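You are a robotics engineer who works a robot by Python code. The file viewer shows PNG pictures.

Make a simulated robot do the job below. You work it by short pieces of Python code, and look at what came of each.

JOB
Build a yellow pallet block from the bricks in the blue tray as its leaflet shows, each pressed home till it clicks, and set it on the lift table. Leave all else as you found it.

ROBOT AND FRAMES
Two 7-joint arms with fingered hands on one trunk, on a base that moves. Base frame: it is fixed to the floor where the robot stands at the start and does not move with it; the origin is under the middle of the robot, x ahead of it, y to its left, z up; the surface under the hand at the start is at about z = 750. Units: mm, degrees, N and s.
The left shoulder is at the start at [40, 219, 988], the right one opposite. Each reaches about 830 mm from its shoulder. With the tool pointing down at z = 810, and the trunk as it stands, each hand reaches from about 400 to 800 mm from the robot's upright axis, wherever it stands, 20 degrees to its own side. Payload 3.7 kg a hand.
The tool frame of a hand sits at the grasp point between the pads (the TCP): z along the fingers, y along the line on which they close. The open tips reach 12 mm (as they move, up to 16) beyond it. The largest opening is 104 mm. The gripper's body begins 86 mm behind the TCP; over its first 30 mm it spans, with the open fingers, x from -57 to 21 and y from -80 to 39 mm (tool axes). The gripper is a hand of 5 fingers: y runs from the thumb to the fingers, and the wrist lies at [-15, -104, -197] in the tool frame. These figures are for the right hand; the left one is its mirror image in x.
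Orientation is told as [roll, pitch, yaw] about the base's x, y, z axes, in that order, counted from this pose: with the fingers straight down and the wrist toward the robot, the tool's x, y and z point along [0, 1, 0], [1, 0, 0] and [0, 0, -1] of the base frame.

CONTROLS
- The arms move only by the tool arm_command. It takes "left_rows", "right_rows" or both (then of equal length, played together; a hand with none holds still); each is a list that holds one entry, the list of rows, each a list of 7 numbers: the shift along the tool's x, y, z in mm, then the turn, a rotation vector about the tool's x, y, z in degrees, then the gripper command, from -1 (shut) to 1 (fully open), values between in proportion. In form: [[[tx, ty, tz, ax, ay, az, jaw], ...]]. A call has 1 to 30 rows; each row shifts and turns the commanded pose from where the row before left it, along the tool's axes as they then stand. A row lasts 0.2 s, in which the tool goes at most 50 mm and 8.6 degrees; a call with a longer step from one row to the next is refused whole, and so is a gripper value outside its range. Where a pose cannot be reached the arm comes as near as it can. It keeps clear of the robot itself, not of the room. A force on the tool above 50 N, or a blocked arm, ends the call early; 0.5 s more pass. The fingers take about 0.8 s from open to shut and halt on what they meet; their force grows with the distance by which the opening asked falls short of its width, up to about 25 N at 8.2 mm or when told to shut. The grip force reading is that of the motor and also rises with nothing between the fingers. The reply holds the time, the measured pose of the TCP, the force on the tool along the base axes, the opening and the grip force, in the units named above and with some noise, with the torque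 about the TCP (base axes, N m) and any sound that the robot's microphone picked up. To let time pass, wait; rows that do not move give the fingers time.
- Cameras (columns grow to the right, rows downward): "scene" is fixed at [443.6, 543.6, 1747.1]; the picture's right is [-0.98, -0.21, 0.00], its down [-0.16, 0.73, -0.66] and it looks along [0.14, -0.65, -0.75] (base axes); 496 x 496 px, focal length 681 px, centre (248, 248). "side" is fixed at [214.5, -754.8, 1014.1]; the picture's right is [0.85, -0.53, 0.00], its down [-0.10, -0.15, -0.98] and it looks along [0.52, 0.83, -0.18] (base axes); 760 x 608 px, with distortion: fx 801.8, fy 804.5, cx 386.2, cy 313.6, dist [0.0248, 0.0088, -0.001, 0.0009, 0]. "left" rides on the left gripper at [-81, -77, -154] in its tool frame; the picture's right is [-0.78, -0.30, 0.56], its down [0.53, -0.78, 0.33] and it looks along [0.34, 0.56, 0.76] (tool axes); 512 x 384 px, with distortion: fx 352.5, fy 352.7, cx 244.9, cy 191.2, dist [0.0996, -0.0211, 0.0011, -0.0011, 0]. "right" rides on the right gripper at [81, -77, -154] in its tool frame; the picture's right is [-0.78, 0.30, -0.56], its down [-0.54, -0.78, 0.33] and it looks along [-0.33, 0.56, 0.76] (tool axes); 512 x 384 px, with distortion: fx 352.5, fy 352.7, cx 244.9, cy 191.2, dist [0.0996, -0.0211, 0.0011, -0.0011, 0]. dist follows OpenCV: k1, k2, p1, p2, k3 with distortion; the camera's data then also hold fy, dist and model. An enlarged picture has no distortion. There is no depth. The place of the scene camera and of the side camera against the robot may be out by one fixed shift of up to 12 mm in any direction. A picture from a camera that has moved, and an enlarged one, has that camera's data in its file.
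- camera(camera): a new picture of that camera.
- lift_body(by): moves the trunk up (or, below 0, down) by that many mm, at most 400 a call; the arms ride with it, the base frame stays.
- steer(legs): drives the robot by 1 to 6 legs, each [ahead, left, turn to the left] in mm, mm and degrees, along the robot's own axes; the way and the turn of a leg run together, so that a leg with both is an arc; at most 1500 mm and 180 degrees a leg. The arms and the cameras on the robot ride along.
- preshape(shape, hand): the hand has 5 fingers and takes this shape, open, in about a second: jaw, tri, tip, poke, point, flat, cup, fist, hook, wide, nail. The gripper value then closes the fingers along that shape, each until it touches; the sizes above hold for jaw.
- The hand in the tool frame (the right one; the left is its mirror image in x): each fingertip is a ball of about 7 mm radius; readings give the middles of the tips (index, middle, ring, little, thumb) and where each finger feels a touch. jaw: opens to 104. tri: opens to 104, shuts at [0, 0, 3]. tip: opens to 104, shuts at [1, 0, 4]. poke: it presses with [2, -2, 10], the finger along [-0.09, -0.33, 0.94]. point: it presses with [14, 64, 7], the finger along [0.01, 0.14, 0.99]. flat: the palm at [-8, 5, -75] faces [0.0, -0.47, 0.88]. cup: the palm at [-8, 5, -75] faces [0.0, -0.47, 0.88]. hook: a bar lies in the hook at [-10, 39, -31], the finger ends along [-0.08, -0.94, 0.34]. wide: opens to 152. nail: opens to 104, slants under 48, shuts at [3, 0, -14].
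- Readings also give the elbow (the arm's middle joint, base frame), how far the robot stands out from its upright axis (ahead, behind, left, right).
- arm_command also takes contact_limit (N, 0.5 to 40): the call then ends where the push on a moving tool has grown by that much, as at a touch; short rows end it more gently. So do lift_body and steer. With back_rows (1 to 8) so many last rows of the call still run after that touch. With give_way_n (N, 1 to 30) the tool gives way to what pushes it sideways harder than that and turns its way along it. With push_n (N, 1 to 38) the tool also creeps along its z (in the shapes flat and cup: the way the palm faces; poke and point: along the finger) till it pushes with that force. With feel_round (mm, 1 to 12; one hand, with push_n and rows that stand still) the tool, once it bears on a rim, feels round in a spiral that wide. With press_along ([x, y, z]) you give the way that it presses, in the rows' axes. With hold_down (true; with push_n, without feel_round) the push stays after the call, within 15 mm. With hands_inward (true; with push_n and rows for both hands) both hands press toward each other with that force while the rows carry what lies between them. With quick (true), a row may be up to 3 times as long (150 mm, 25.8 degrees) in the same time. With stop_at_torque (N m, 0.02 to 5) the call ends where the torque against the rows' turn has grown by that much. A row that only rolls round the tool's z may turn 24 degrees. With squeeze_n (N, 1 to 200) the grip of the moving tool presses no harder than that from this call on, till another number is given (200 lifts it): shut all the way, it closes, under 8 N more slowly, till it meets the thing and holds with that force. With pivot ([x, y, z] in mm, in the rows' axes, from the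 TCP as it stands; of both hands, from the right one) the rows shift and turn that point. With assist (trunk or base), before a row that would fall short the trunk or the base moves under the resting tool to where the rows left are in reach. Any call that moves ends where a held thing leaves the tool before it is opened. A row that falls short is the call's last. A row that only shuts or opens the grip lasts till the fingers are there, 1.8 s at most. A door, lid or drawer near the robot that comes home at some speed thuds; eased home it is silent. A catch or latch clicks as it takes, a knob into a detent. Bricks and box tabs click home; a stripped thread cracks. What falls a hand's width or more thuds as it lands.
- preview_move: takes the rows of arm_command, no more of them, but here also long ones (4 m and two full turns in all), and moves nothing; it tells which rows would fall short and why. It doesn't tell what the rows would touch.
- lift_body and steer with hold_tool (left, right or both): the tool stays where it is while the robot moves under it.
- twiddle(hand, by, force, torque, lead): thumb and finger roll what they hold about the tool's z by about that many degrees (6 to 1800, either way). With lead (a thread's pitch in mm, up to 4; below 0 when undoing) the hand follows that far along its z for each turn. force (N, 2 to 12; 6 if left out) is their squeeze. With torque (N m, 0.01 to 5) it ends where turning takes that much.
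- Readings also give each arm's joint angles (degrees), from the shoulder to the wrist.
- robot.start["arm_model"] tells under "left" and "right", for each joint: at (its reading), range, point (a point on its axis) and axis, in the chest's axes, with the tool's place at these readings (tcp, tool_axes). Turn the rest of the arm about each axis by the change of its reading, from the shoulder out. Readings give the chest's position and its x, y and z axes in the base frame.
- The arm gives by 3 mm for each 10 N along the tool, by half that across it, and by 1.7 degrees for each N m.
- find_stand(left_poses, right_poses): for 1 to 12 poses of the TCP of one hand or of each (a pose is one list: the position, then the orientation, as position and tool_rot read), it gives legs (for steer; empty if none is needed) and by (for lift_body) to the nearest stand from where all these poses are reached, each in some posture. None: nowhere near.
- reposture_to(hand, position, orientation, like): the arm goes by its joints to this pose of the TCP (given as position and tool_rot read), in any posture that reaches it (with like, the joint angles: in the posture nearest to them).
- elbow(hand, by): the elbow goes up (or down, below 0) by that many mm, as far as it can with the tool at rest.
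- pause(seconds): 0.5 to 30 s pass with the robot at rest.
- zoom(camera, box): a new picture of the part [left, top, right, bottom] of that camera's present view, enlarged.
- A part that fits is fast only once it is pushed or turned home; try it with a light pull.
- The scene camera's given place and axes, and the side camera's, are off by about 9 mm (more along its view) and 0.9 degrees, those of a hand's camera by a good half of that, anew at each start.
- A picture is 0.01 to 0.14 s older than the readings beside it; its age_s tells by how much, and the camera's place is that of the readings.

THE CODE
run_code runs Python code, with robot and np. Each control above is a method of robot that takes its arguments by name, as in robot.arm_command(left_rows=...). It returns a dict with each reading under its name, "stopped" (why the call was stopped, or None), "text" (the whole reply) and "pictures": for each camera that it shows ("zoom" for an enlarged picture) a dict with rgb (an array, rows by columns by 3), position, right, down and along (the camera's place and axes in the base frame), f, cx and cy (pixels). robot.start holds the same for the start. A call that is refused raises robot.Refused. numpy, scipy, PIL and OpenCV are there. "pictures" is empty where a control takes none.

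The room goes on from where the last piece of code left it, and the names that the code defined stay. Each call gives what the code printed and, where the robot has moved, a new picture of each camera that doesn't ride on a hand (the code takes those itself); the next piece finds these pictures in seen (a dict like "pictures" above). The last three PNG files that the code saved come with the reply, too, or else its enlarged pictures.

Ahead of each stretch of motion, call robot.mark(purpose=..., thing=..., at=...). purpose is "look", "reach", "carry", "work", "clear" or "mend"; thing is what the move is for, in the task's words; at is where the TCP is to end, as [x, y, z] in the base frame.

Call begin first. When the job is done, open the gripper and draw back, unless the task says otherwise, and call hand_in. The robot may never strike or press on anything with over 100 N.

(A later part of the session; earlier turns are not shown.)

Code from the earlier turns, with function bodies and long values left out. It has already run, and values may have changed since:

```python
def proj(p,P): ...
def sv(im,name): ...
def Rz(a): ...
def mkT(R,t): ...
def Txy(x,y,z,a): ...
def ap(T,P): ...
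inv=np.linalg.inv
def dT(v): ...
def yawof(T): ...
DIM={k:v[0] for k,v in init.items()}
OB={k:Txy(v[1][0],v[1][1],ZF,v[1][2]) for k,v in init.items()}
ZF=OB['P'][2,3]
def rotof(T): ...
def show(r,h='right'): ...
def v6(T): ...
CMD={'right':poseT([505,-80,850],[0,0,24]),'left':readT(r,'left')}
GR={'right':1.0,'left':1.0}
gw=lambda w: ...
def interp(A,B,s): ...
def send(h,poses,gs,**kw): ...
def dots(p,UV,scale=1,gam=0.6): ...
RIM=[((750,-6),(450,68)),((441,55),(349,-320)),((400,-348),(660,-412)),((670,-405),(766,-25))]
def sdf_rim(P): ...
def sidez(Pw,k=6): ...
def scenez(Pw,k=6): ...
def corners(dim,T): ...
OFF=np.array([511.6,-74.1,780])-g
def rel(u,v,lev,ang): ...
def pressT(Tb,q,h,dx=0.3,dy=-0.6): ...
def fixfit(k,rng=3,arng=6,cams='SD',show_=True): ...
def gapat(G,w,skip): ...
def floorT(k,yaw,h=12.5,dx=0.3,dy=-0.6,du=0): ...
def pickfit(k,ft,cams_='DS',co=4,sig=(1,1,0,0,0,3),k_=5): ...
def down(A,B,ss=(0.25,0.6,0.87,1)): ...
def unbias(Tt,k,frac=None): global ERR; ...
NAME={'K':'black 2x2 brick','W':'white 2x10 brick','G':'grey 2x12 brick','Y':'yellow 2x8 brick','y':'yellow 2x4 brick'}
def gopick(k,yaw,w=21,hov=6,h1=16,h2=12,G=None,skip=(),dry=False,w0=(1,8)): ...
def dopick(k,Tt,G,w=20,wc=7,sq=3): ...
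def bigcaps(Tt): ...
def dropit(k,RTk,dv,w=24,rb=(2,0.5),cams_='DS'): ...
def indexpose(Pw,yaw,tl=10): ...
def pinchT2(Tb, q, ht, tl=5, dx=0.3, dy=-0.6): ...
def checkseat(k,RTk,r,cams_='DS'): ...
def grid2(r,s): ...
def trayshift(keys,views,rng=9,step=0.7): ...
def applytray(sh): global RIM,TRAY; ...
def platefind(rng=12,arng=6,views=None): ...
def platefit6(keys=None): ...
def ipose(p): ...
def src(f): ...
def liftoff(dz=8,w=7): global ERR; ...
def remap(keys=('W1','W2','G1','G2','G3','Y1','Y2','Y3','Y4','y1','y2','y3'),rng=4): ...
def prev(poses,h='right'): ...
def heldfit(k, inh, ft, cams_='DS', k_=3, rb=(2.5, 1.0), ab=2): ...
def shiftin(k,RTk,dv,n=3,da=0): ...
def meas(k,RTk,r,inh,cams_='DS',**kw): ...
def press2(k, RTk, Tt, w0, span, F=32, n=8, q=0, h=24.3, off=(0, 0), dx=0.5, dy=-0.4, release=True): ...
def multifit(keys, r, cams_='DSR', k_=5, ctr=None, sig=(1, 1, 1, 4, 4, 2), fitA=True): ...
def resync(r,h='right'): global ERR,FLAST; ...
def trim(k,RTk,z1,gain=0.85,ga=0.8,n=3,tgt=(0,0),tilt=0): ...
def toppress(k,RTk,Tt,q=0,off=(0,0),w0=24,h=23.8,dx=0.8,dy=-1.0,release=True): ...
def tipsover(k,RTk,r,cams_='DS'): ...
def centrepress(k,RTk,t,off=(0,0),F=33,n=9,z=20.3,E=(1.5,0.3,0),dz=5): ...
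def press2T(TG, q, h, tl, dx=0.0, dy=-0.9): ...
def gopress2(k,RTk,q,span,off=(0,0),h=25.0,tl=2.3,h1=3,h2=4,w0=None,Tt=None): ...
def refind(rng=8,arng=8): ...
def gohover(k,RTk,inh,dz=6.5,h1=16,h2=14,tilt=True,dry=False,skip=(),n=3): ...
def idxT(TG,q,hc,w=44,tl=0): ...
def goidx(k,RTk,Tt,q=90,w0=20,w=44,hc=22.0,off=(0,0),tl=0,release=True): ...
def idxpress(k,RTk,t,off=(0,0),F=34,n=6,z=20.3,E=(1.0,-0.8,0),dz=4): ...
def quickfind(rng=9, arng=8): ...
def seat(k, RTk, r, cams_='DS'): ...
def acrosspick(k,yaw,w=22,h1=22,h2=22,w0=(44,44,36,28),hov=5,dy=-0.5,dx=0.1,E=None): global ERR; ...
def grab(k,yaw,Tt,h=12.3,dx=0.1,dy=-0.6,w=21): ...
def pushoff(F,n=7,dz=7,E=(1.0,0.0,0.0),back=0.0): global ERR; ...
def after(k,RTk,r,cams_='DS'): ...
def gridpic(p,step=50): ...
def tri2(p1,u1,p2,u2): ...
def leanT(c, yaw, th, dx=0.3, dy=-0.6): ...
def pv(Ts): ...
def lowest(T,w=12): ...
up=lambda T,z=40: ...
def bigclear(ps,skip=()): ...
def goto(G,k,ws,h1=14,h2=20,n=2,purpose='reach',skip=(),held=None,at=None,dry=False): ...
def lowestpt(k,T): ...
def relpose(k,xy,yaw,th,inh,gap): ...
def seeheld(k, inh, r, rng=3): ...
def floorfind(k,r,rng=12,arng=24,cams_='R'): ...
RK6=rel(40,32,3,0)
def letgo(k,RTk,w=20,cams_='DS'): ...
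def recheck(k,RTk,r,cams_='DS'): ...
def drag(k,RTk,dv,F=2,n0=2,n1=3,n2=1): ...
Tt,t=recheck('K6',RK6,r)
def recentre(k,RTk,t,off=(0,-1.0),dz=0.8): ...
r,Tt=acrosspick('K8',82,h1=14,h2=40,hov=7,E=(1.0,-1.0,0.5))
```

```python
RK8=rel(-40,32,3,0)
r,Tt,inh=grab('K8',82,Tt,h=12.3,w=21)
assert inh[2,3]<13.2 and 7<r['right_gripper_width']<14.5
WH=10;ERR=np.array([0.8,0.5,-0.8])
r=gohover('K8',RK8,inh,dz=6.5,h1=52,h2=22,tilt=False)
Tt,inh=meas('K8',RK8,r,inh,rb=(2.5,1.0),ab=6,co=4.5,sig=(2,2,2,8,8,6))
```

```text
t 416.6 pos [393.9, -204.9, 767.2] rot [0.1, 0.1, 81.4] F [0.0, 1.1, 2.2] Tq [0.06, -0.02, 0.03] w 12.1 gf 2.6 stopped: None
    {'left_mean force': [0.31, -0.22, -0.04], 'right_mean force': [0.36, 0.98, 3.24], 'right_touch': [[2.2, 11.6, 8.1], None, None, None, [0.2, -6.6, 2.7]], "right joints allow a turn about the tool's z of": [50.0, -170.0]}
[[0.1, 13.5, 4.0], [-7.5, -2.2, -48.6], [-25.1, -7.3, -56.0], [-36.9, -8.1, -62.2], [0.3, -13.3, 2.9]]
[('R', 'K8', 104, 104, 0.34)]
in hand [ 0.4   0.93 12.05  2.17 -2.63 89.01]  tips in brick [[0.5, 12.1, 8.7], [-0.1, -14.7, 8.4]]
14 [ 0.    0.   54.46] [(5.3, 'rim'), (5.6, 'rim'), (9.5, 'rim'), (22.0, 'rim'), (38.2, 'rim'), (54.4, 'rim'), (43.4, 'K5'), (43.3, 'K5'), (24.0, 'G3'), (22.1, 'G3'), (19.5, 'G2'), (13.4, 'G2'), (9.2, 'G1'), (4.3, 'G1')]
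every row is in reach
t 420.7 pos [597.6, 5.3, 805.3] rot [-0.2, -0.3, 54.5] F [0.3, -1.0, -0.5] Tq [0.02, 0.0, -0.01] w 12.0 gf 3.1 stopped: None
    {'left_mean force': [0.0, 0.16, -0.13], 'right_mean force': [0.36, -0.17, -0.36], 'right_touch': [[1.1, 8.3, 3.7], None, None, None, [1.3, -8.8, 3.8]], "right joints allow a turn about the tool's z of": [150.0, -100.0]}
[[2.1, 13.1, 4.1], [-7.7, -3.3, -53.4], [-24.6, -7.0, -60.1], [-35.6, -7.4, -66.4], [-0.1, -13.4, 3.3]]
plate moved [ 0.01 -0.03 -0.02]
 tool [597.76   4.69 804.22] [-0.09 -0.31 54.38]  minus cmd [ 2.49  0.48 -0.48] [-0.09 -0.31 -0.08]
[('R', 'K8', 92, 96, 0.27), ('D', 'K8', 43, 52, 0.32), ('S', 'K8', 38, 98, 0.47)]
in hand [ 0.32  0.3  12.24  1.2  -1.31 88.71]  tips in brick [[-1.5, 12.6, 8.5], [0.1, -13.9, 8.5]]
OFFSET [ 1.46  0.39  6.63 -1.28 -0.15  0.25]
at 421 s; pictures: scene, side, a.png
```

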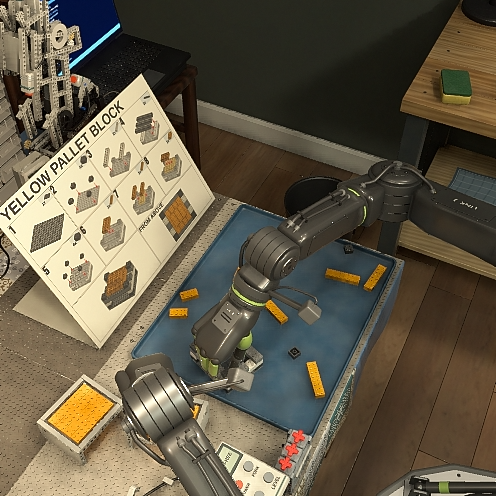

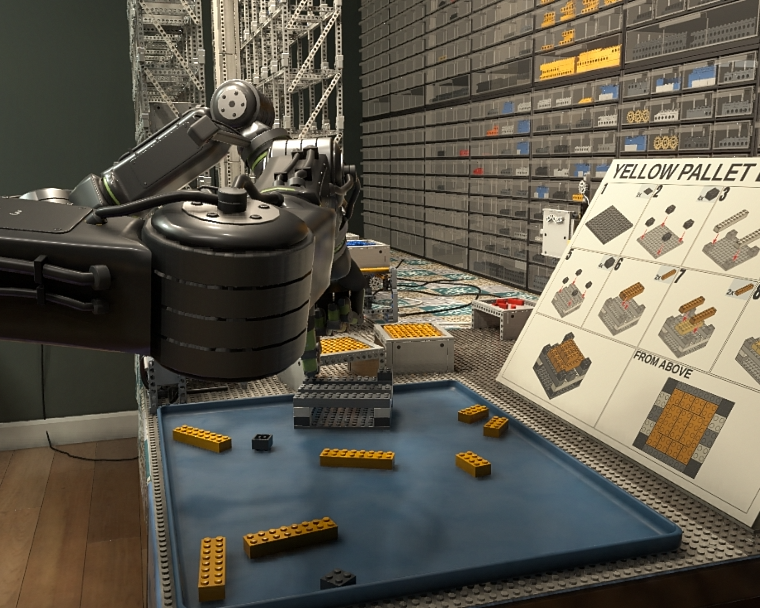

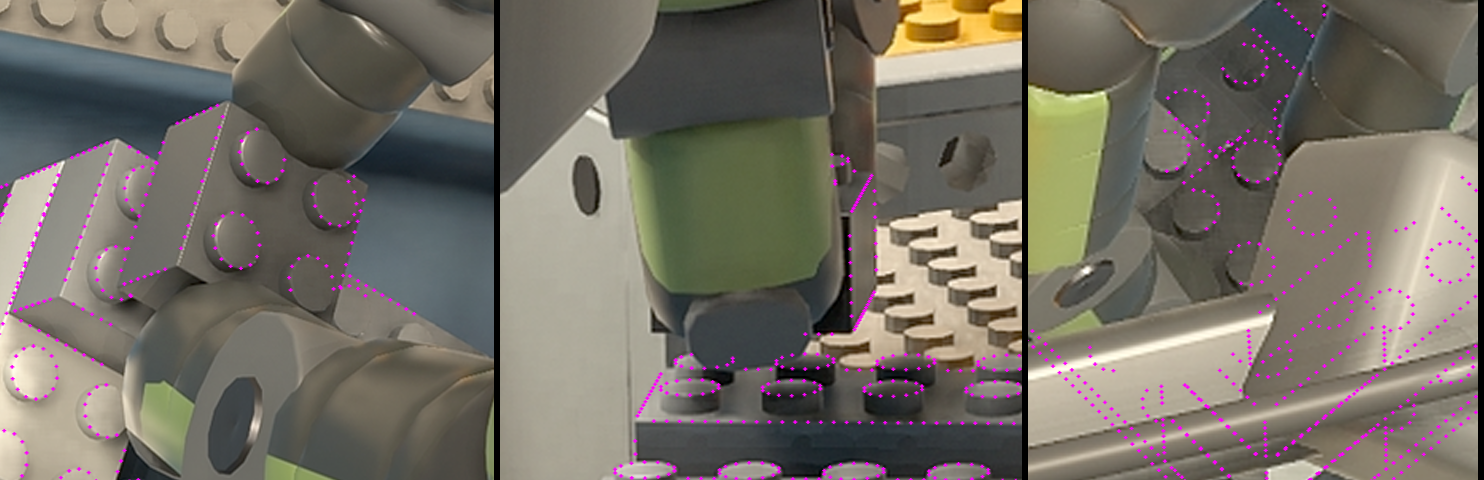

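```python
def lower(k,RTk,z1,gain=0.8,tgt=(0,0),ga=0.0,n=2,ss=(0.25,0.6,0.87,1)):
    TG=OB['P']@RTk;o=v6(inv(TG)@OB[k]);A=CMD['right']
    d=TG[:3,:3]@np.array([gain*(tgt[0]-o[0]),gain*(tgt[1]-o[1]),z1-o[2]])
    R=Rz(-ga*o[5]);c=OB[k][:3,3]+OFF-ERR;B=mkT(R@A[:3,:3],c+R@(A[:3,3]-c)+d)
    robot.mark(purpose='carry',thing=NAME[k[0]],at=B[:3,3].tolist())
    return send('right',down(A,B,ss)+[B]*n,GR['right'])
r=lower('K8',RK8,2.0,gain=0.75)
Tt,inh=meas('K8',RK8,r,inh,cams_='D')
```

```text
t 421.9 pos [594.3, 5.0, 800.1] rot [-0.2, -0.3, 54.5] F [-0.4, -0.3, 0.1] Tq [0.0, -0.02, 0.0] w 9.8 gf 3.1 stopped: None
    {'left_mean force': [0.12, -0.06, -0.18], 'right_mean force': [-0.46, 0.65, 0.4], 'right_touch': [[0.5, 8.5, 3.6], None, None, None, [0.7, -8.1, 2.5]], "right joints allow a turn about the tool's z of": [150.0, -100.0]}
plate moved [-0.12  0.44  0.05]
 tool [595.07   5.16 799.55] [-0.09 -0.29 54.45]  minus cmd [ 0.87  0.58 -0.52] [-0.09 -0.29 -0.02]
[('R', 'K8', 97, 102, 0.25), ('D', 'K8', 35, 42, 0.22)]
in hand [ 0.72  0.42 12.44  0.59 -1.16 93.02]  tips in brick [[0.3, 12.6, 7.8], [0.7, -14.2, 9.1]]
OFFSET [-1.28 -1.03  1.83 -0.82 -0.45 -4.04]
at 422 s; pictures: scene, side, a.png
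```

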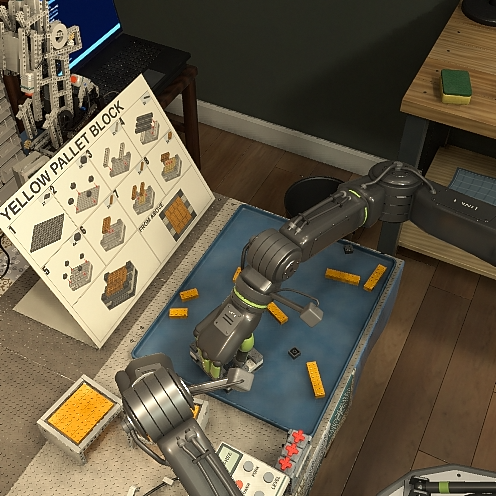

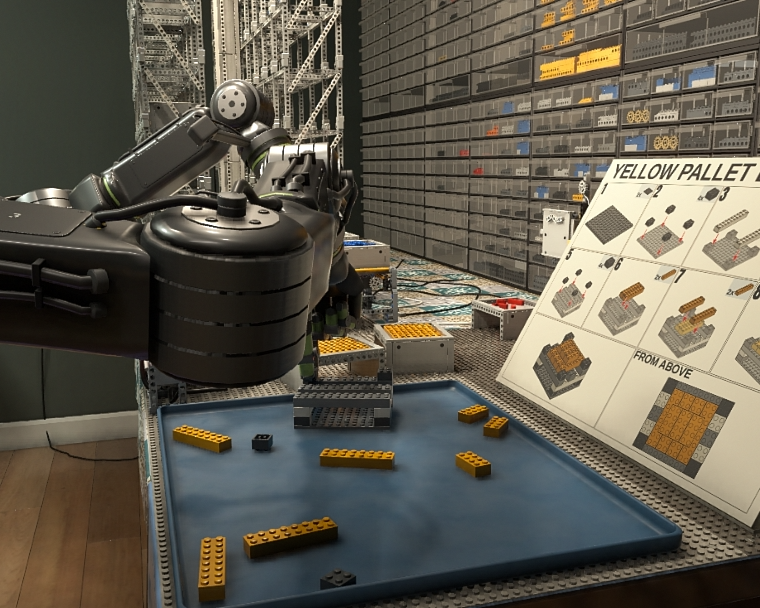

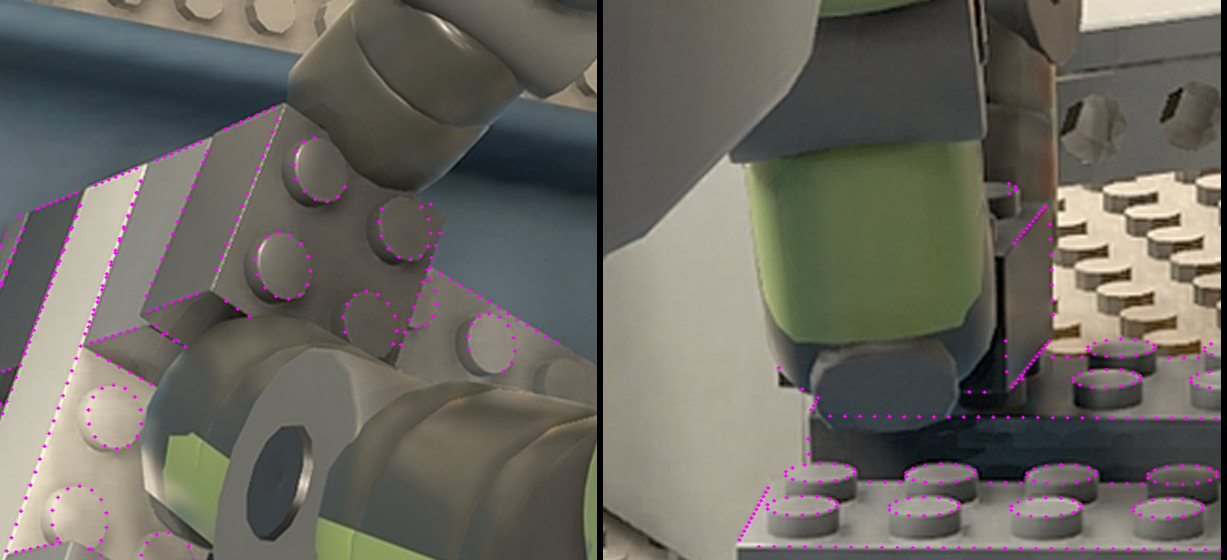

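```python
r=trim('K8',RK8,1.9,gain=0.65,ga=0.85,n=3)
Tt,inh=meas('K8',RK8,r,inh,cams_='D')
```

```text
t 422.8 pos [595.2, 6.8, 799.5] rot [-0.1, -0.1, 57.4] F [0.9, 0.0, 0.4] Tq [0.03, -0.02, 0.01] w 9.7 gf 3.1 stopped: None
    {'left_mean force': [0.36, 0.05, -0.27], 'right_mean force': [0.06, -0.27, 0.01], 'right_touch': [[0.5, 7.8, 3.8], None, None, None, [1.0, -7.4, 2.2]], "right joints allow a turn about the tool's z of": [150.0, -90.0]}
plate moved [-0.09  0.27  0.32]
 tool [596.37   5.69 799.34] [-0.03 -0.28 57.47]  minus cmd [ 1.05  1.01 -0.8 ] [-0.03 -0.28 -0.42]
[('R', 'K8', 98, 101, 0.25), ('D', 'K8', 38, 41, 0.32)]
in hand [ 0.37  0.5  12.82  2.2  -0.54 91.56]  tips in brick [[0.1, 12.4, 8.3], [-0.2, -14.4, 9.3]]
OFFSET [ 0.07  0.15  1.24 -1.46  0.98  0.11]
at 423 s; pictures: scene, side, a.png
```

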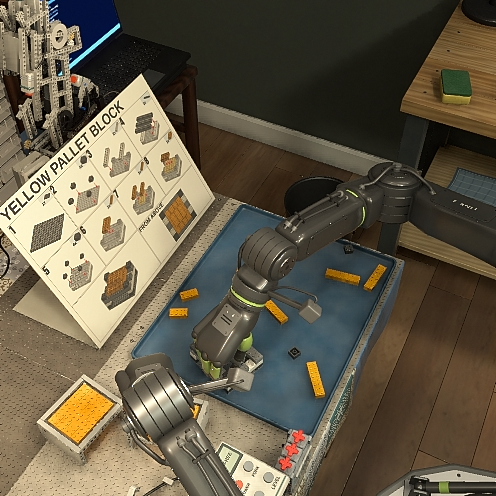

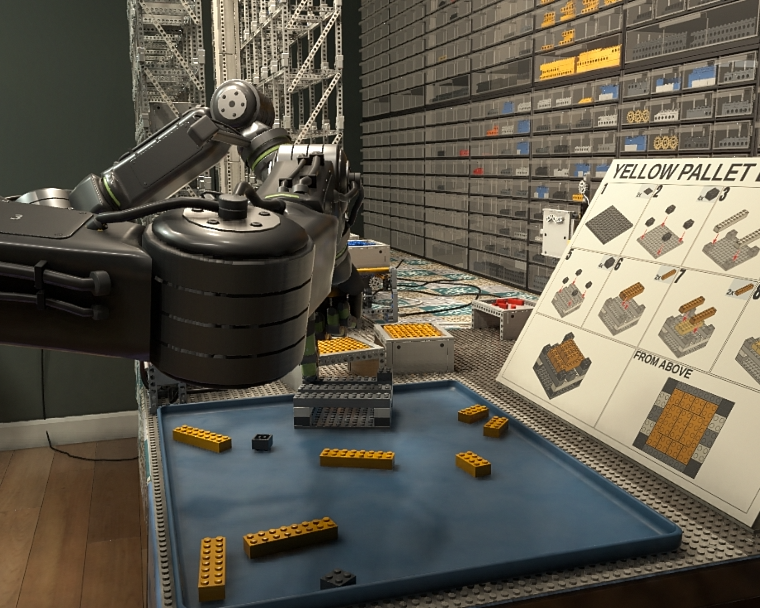

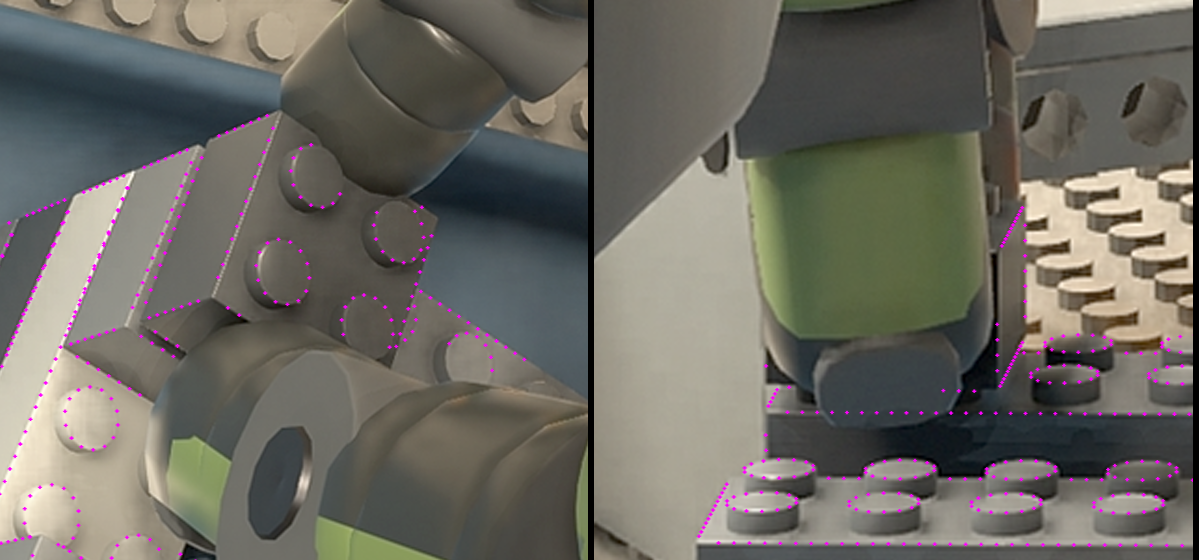

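```python
r=goidx('K8',RK8,Tt,w0=20,off=(0,-0.7),hc=21.5)
Tt,t=recheck('K8',RK8,r,cams_='D')
```

```text
t 424.1 pos [595.2, 6.9, 799.5] rot [-0.1, -0.2, 57.4] F [-0.3, 0.0, -0.2] Tq [0.0, 0.0, 0.0] w 18.3 gf 0.0 stopped: None
    {'left_mean force': [0.08, -0.14, 0.07], 'right_mean force': [0.17, 0.11, -0.03], "right joints allow a turn about the tool's z of": [150.0, -90.0]}
t 425.7 pos [577.9, -18.0, 811.2] rot [0.2, 0.1, 56.0] F [-0.9, -0.2, -0.7] Tq [0.0, 0.0, 0.02] w 39.4 gf 0.0 stopped: None
    {"right joints allow a turn about the tool's z of": [190.0, -110.0]}
[[-0.5, 28.7, 5.0], [-9.1, -3.8, -46.8], [-24.7, -7.1, -54.8], [-35.9, -7.6, -62.4], [0.3, -29.4, 3.1]]
plate moved [-0.04 -0.05  0.  ]
 tool [578.84 -18.49 810.7 ] [ 0.21 -0.01 55.96]  minus cmd [ 0.47  0.98 -0.79] [ 0.15 -0.3  -0.25]
[('R', 'K8', 99, 101, 0.3), ('D', 'K8', 71, 86, 0.54)]
in hand [-0.69 30.3  24.17  1.46 -0.69 90.  ]  tips in brick [[-0.3, -2.1, 19.1], [-1.2, -60.2, 19.6]]
BRICK [ 0.1   0.1   1.22 -1.34  0.67  0.17] TIPS [[-0.0, -1.5, 20.4], [-0.6, -59.6, 22.3]]
at 426 s; pictures: scene, side, a.png
```

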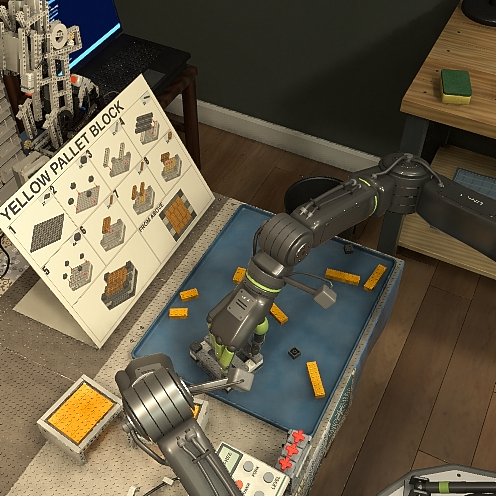

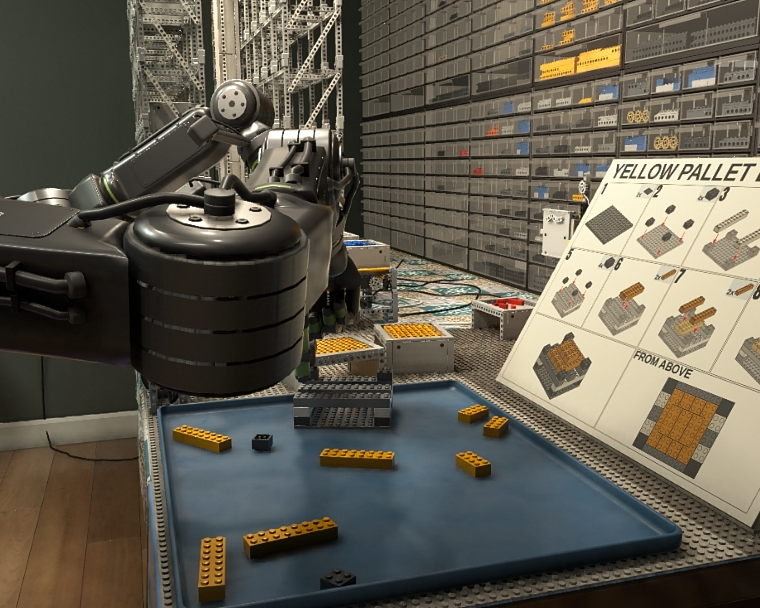

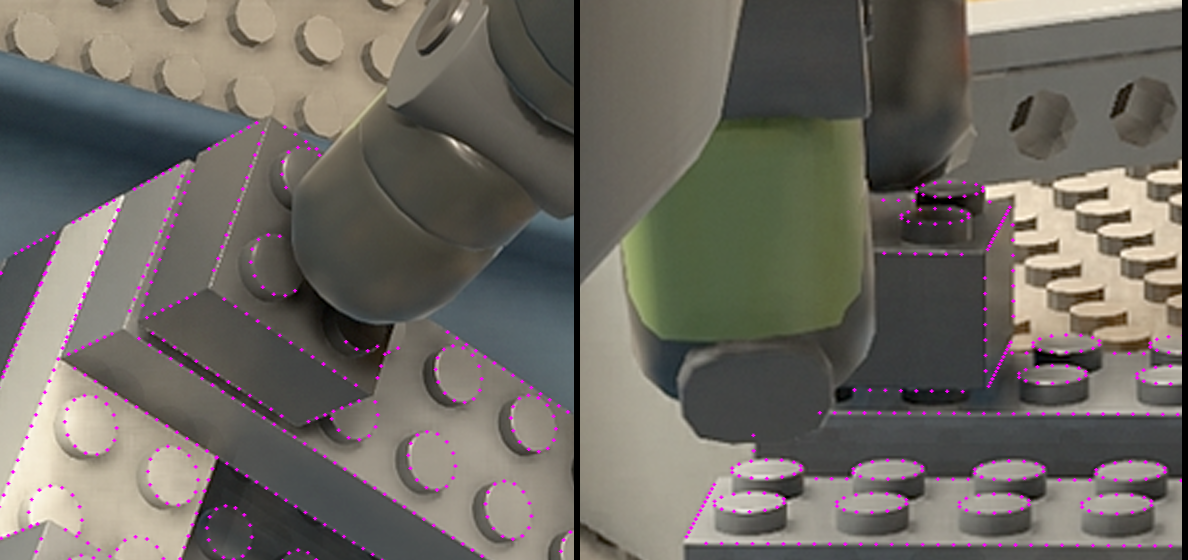

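```python
robot.mark(purpose='work',thing=NAME['K'],at=(Txy(0,0,-3,0)@CMD['right'])[:3,3].tolist())
r=pushoff(24,n=6,E=(1.0,-0.5,-0.5),dz=8,back=1.3)
Tt=after('K8',RK8,r,cams_='D')
fixfit('K7',rng=2,arng=3)
c=OB['K7'][:3,3];pS=scenez(c,6);pD=sidez(c,6)
rimpts=np.array([[*(np.array(RIM[2][0])*(1-s)+np.array(RIM[2][1])*s),ZF+10] for s in np.linspace(0,0.3,40)])
sv(np.hstack([dots(pS,proj(pS,rimpts),608/496,0.7)[:608],dots(pD,proj(pD,rimpts),1,0.7)[:608]]),'b.png')
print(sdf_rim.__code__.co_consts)
```

```text
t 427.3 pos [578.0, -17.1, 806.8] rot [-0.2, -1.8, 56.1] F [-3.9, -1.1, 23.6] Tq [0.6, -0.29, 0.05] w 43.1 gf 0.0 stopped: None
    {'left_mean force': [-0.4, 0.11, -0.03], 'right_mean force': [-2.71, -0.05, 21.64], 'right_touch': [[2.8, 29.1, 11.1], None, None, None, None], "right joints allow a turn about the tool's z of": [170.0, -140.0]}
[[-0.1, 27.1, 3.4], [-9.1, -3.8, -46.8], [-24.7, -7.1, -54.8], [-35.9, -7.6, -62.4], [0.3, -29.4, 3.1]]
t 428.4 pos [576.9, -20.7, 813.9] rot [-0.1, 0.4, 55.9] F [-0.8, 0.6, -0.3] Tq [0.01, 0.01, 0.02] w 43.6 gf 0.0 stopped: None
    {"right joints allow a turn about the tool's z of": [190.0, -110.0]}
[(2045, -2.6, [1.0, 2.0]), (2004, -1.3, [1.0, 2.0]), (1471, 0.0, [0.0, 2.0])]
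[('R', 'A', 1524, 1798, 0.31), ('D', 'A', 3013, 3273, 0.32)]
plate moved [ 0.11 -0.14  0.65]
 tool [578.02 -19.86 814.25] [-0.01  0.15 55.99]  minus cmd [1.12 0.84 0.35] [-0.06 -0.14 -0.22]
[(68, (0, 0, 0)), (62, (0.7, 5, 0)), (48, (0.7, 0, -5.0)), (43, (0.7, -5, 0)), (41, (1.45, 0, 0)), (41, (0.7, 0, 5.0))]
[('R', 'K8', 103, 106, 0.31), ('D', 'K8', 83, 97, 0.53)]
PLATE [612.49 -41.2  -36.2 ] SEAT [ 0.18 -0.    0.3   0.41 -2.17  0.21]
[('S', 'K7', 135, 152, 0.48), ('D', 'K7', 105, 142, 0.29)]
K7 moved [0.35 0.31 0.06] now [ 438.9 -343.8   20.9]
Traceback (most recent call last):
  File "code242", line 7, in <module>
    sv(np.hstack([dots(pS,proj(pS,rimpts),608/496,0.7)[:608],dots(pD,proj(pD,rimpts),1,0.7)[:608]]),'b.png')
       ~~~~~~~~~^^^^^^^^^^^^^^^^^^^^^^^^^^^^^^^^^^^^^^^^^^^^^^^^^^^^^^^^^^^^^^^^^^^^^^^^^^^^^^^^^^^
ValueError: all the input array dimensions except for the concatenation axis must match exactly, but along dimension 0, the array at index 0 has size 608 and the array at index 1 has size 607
at 428 s; pictures: scene, side, a.png
```

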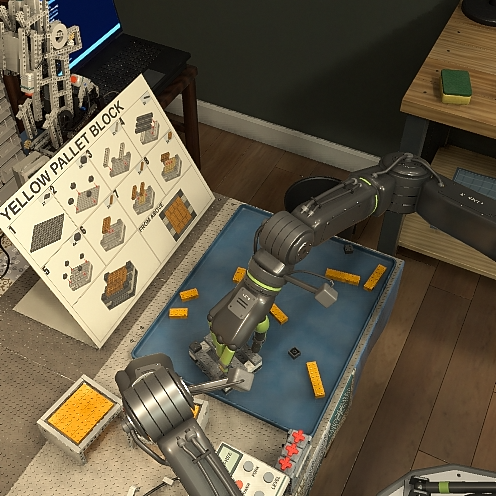

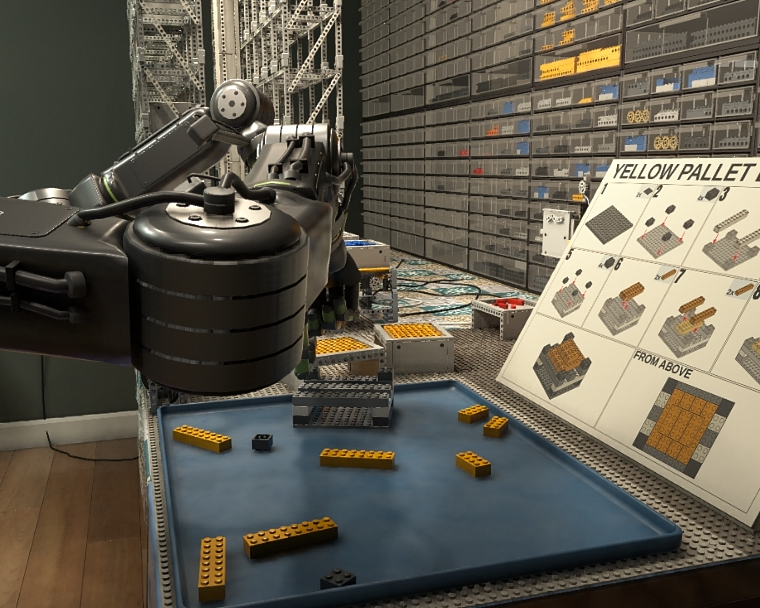

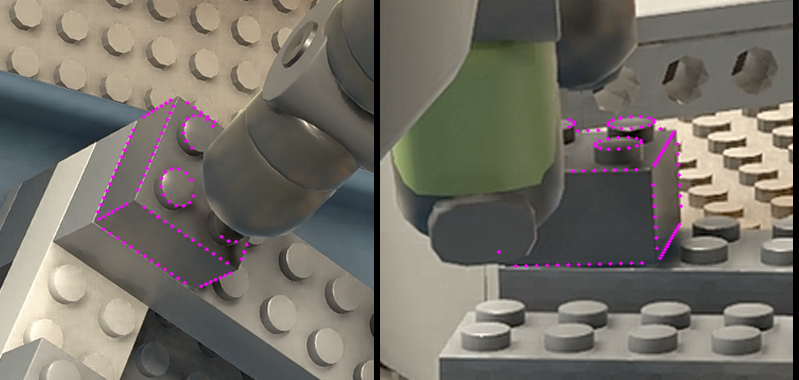

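```python
def repress(k,RTk,Tt,off,F,back=1.3,n=6,hc=19.6,E=(1.0,-0.5,-0.5),yi=29.1):
    TG=OB['P']@RTk;t=ap(inv(TG)@Tt,np.array([[0.0,yi,3.9]]));d=TG[:3,:3]@(np.array([off[0],off[1],hc])-t[0]);A=CMD['right'];B=Txy(*d,0)@A
    robot.mark(purpose='work',thing=NAME[k[0]],at=B[:3,3].tolist())
    send('right',down(A,B,(0.4,0.85,1)),GR['right']);return pushoff(F,n=n,E=E,dz=8,back=back)
r=repress('K8',RK8,Tt,(2.8,-1.3),27)
Tt=after('K8',RK8,r,cams_='D')
pS=scenez(OB['K7'][:3,3],6);pD=sidez(OB['K7'][:3,3],6)
sv(np.hstack([dots(pS,proj(pS,rimpts),608/496,0.7)[:600],dots(pD,proj(pD,rimpts),1,0.7)[:600]]),'b.png')
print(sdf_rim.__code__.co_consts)
```

```text
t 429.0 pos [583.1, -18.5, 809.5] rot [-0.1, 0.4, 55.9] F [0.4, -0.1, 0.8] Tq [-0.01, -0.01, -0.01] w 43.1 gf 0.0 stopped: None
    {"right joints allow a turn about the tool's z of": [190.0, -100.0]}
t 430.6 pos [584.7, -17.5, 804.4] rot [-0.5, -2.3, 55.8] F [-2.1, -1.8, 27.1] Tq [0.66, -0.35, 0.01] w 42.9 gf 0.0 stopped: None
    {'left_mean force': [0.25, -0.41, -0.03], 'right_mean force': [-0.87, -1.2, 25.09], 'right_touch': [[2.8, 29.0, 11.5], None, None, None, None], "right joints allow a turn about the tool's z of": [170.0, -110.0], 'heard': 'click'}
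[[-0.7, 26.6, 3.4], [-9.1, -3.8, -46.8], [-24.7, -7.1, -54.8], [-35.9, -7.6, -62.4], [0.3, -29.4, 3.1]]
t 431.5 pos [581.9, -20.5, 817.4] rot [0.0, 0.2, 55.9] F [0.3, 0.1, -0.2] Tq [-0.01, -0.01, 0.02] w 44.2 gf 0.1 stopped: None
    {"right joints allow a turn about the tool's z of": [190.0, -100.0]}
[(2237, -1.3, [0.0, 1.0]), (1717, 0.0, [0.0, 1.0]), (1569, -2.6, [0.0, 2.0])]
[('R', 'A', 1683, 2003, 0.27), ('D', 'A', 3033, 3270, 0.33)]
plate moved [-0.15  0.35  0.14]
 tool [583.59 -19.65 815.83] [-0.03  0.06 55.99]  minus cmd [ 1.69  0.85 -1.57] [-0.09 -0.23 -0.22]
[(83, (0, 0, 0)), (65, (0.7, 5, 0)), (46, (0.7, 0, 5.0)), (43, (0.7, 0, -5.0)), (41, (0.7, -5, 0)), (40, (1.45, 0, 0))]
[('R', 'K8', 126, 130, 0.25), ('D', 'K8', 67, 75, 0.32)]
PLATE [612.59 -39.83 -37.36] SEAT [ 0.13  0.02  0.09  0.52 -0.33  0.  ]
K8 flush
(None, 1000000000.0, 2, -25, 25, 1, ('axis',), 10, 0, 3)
at 432 s; pictures: scene, side, a.png, b.png
```

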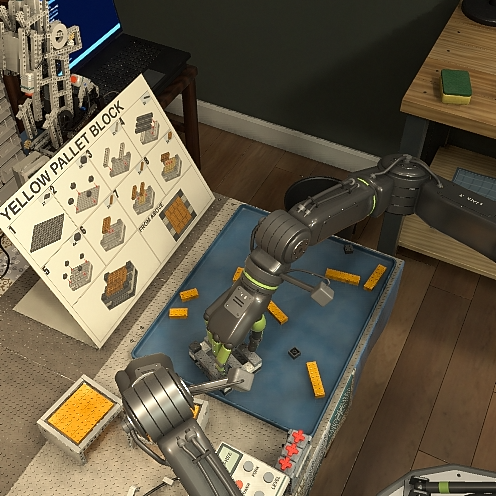

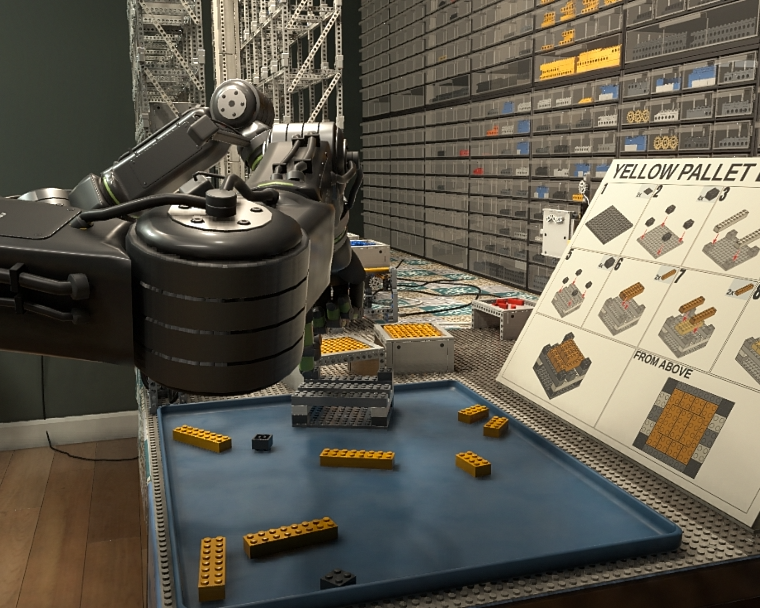

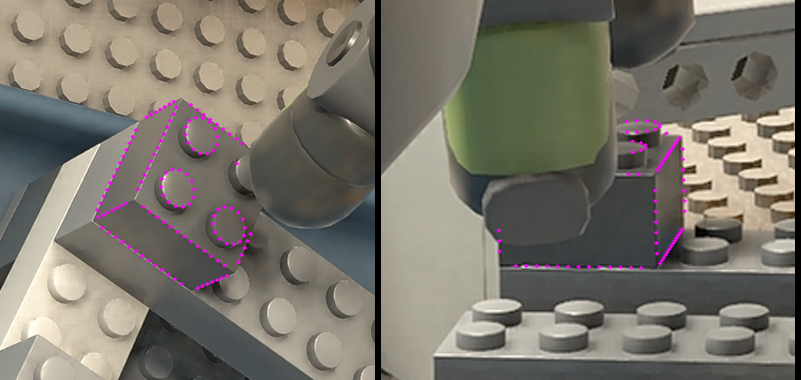

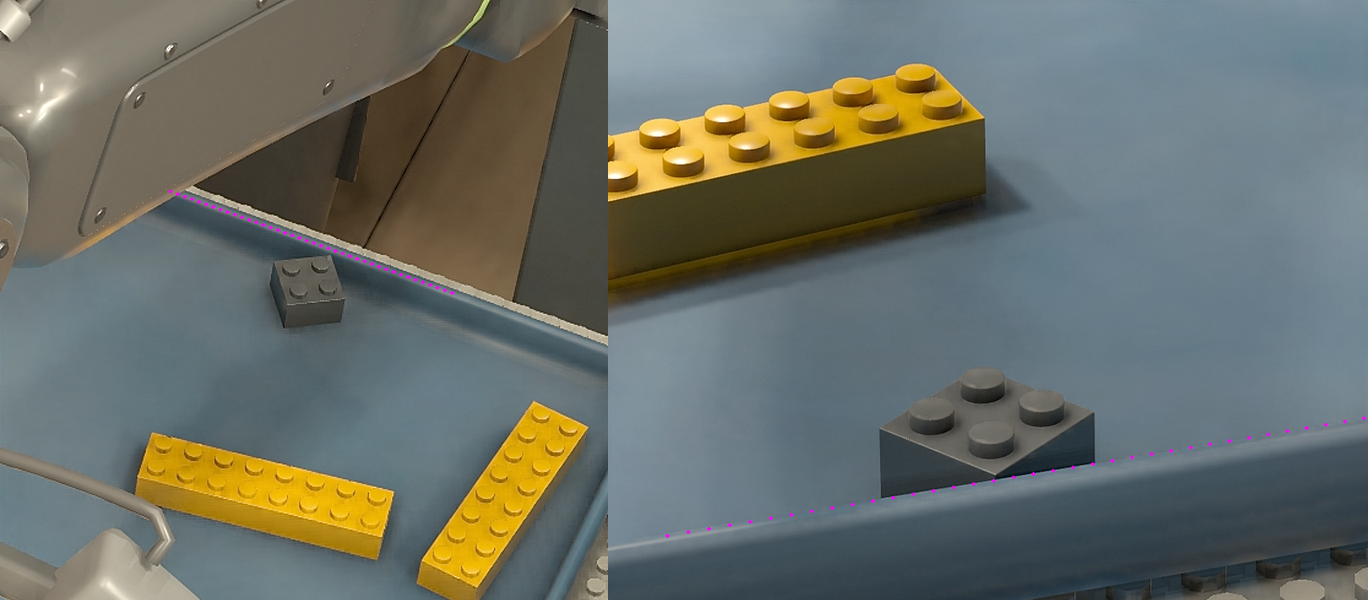

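```python
ERR=np.array([0.8,0.8,0.0])
G=pressT(OB['K7'],0,22.0,dx=1.5,dy=-0.5);print(rotof(G),gapat(G,1,('K7',)))
r=goto(up(G,5),'K7',[44,30,15,1],h1=14,h2=36,at=G)
Tt=pickfit('K7',r['right_fingertips'],k_=5,co=5);Tt=unbias(Tt,'K7')
```

```text
[ 0.   0.  20.9] [(-2.2, 'rim'), (53.9, 'Y2')]
15 [ 0.   0.  20.9] [(8.9, 'K8'), (11.4, 'K8'), (21.9, 'K8'), (26.4, 'G3'), (30.2, 'G3'), (49.2, 'Y1'), (48.0, 'Y1'), (48.3, 'Y1'), (53.2, 'Y2'), (39.4, 'Y2'), (35.2, 'Y2'), (30.4, 'K7'), (20.0, 'K7'), (10.7, 'rim'), (1.5, 'rim')] (50, 'K7')
every row is in reach
t 436.1 pos [437.0, -343.1, 778.4] rot [0.2, 0.2, 20.8] F [0.1, 0.1, 0.5] Tq [0.0, 0.0, 0.01] w 0.2 gf 25.4 stopped: None
    {'left_mean force': [-0.28, 0.23, 0.1], 'right_mean force': [0.06, 0.1, -0.15], "right joints allow a turn about the tool's z of": [150.0, -180.0]}
[[2.3, 2.1, 3.7], [-8.9, -4.8, -48.3], [-25.2, -7.1, -56.8], [-37.5, -8.1, -63.3], [-4.3, -4.8, 2.8]]
[('R', 'K7', 69, 76, 0.3), ('D', 'K7', 59, 116, 0.48), ('S', 'K7', 83, 102, 0.41)]
K7 moved [-0.24  0.06  0.    0.    0.    0.41]
 tool [ 437.23 -341.91  778.36] [ 0.02 -0.02 20.94]  minus cmd [-1.61  3.59 -1.86] [ 0.02 -0.02  0.04]
tips in brick [[1.6, 4.2, 21.4], [-5.3, -2.4, 22.3]] TCP over floor 24.97
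at 436 s; pictures: scene, side, a.png
```

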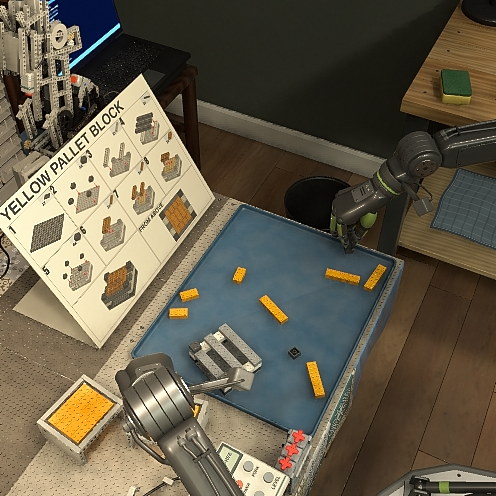

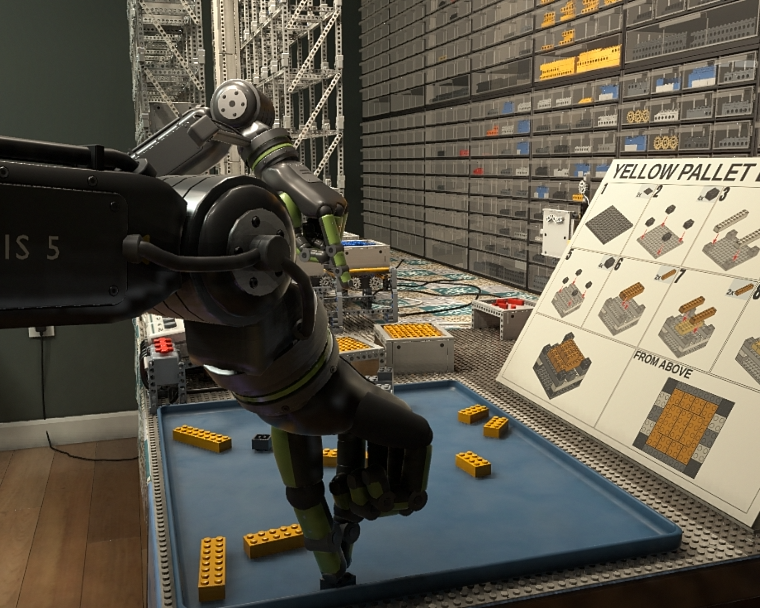

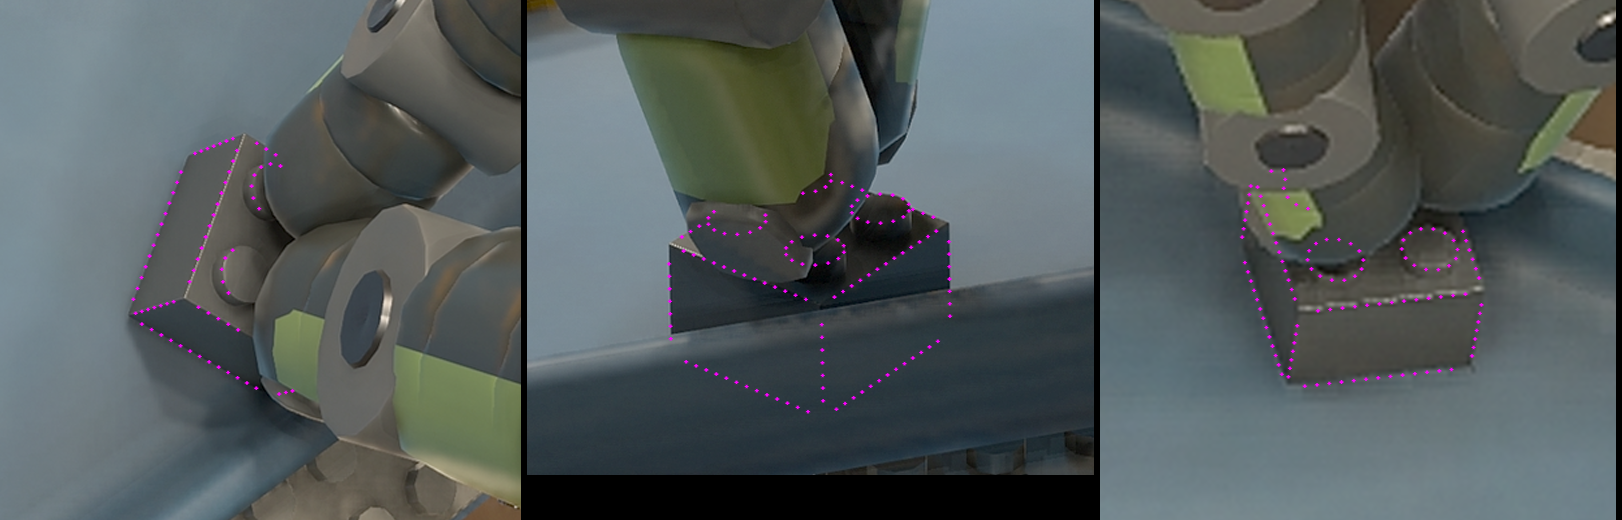

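```python
d=OB['K7'][:3,:3]@np.array([1.8,-0.8,-1.5]);A=CMD['right'];B=Txy(*d,0)@A
DV=np.array([0.45,0.89,0])*25
robot.mark(purpose='work',thing=NAME['K'],at=(B[:3,3]+DV).tolist())
r=send('right',[B],gw(1),squeeze_n=3)
dv=B[:3,:3].T@DV;g=gw(1)
rows=[[0,0,0,0,0,0,g]]*2+[[dv[0]*s,dv[1]*s,0,0,0,0,g] for s in(0.1,0.2,0.25,0.25,0.15,0.05)]
r=robot.arm_command(right_rows=[rows],push_n=2);show(r);CMD['right'][:3,3]=r['right_position'];ERR=np.array([0.3,1.2,0])
OB['K7']=Txy(*DV,0)@OB['K7']
floorfind('K7',r,rng=8,arng=21,cams_='DS');print(v6(OB['K7']),r['right_fingertips'])
```

```text
t 437.0 pos [439.6, -342.5, 775.8] rot [0.2, 0.2, 20.8] F [0.2, 0.7, -0.5] Tq [-0.02, 0.01, -0.02] w 0.2 gf 4.0 stopped: None
    {"right joints allow a turn about the tool's z of": [90.0, -180.0]}
t 439.1 pos [450.8, -319.2, 774.1] rot [0.1, 0.1, 20.8] F [1.1, 0.7, -0.2] Tq [-0.05, 0.04, 0.0] w 0.2 gf 3.1 stopped: None
    {"right joints allow a turn about the tool's z of": [140.0, -190.0]}
[(31, np.float64(21.0), [-3.2, -5.6, 0.0]), (30, np.float64(18.0), [-3.2, -5.6, 0.0]), (30, np.float64(15.0), [-2.4, -5.6, 0.0])]
[ 446.7  -327.18  750.61    0.      0.     42.31] [[3.0, -3.2, 1.8], [-8.9, -4.9, -49.6], [-24.8, -7.3, -58.3], [-35.9, -8.9, -63.3], [-7.5, -1.9, 0.7]]
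at 439 s; pictures: scene, side, b.png
```

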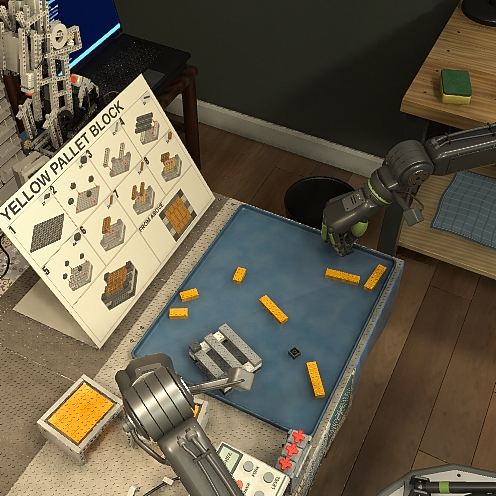

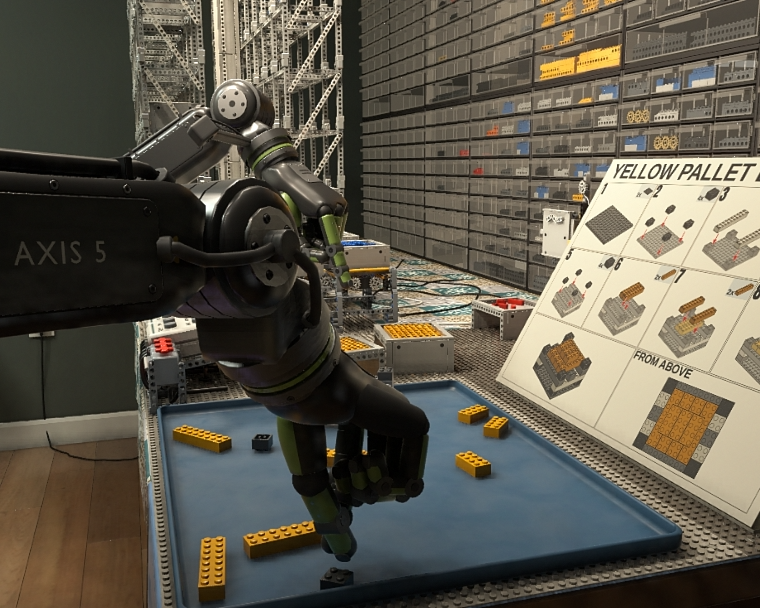

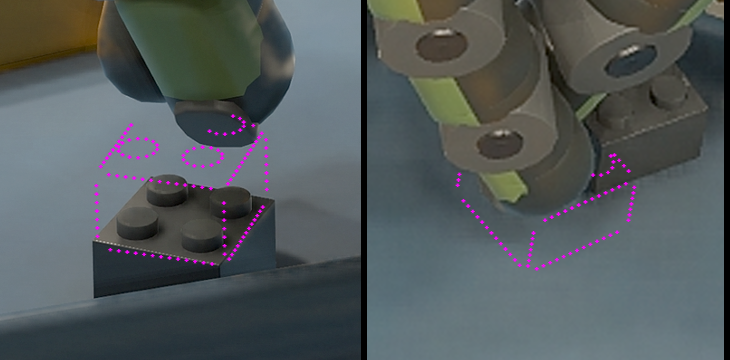

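```python
OB['K7']=Txy(439,-342,ZF,36)
floorfind('K7',r,rng=5,arng=15,cams_='DS');fixfit('K7',rng=1,arng=2)
print(sdf_rim(corners(DIM['K7'],OB['K7'])[::2]+[0,0,5]).round(1))
for yaw in (21,36,50):
  for w,tl in((40,10),(40,14)):
    q=yaw-yawof(OB['K7']);G=idxT(OB['K7'],q,17.6,w=w,tl=tl)
    print(yaw,w,tl,[gapat(Txy(0.3*s,0.95*s,0,0)@G,w,('K7',))[0] for s in(0,8,16,24)],lowest(G,w)[0])
```

```text
[(61, np.float64(0.0), [-0.2, -0.2, 0.0]), (59, np.float64(3.0), [-0.2, -0.2, 0.0]), (54, np.float64(-3.0), [-0.2, -0.2, 0.0])]
[('S', 'K7', 45, 85, 0.62), ('D', 'K7', 113, 146, 0.36)]
K7 moved [0.37 0.08 0.83] now [ 439.05 -341.92   36.83]
[ 0.4 10.4 12.8 22.9]
21 40 10 [(6.3, 'rim'), (8.7, 'rim'), (6.1, 'rim'), (6.1, 'rim')] 8.8
21 40 14 [(6.3, 'rim'), (11.9, 'rim'), (10.2, 'rim'), (10.2, 'rim')] 8.7
36 40 10 [(6.2, 'rim'), (13.6, 'rim'), (9.9, 'rim'), (7.0, 'rim')] 8.8
36 40 14 [(6.2, 'rim'), (13.6, 'rim'), (12.8, 'rim'), (10.6, 'rim')] 8.7
50 40 10 [(6.2, 'rim'), (13.6, 'rim'), (14.4, 'rim'), (9.4, 'rim')] 8.8
50 40 14 [(6.2, 'rim'), (13.6, 'rim'), (16.6, 'rim'), (12.5, 'rim')] 8.7
at 439 s; pictures: b.png
```

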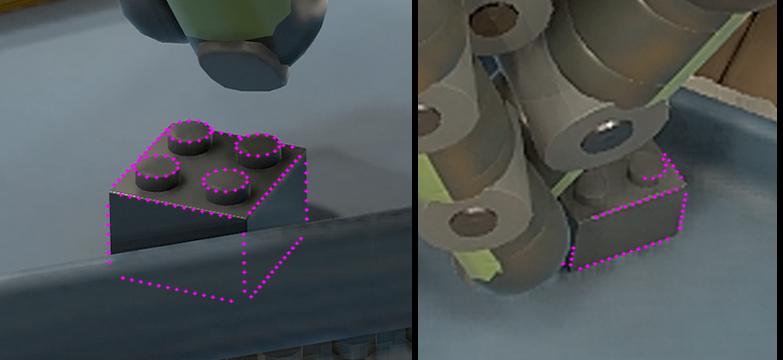

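```python
G=idxT(OB['K7']@Txy(0,-2.0,0,0),0,17.6,w=40,tl=8)
r=goto(up(G,4),'K7',[8,20,32,40],h1=10,h2=8,at=G,purpose='work')
Tt=pickfit('K7',r['right_fingertips'],k_=5,co=4);Tt=unbias(Tt,'K7')
```

```text
7 [ 0.    8.   36.83] [(2.9, 'K7'), (4.8, 'K7'), (8.2, 'rim'), (10.0, 'rim'), (6.0, 'K7'), (4.1, 'K7'), (1.7, 'K7')] (49, 'K7')
every row is in reach
t 441.1 pos [417.9, -360.8, 782.9] rot [0.0, 7.9, 36.8] F [-0.7, 0.5, -0.2] Tq [0.01, -0.01, -0.04] w 39.8 gf 0.0 stopped: None
    {'left_mean force': [0.04, -0.45, 0.47], 'right_mean force': [-0.28, -0.15, -0.05], "right joints allow a turn about the tool's z of": [100.0, -170.0]}
[[-0.6, 26.8, 4.2], [-8.4, -2.9, -46.5], [-24.9, -7.2, -56.4], [-36.6, -8.3, -62.2], [0.1, -27.7, 2.7]]
[('R', 'K7', 120, 121, 0.26), ('D', 'K7', 86, 119, 0.42), ('S', 'K7', 117, 128, 0.32)]
K7 moved [-0.04 -0.01  0.    0.    0.    0.2 ]
 tool [ 420.   -360.92  782.22] [ 0.06  7.95 36.83]  minus cmd [ 1.43 -0.7  -0.24] [ 0.06 -0.05 -0.  ]
tips in brick [[-0.6, -4.8, 21.1], [-54.4, -3.9, 30.2]] TCP over floor 28.83
at 441 s; pictures: scene, side, a.png
```

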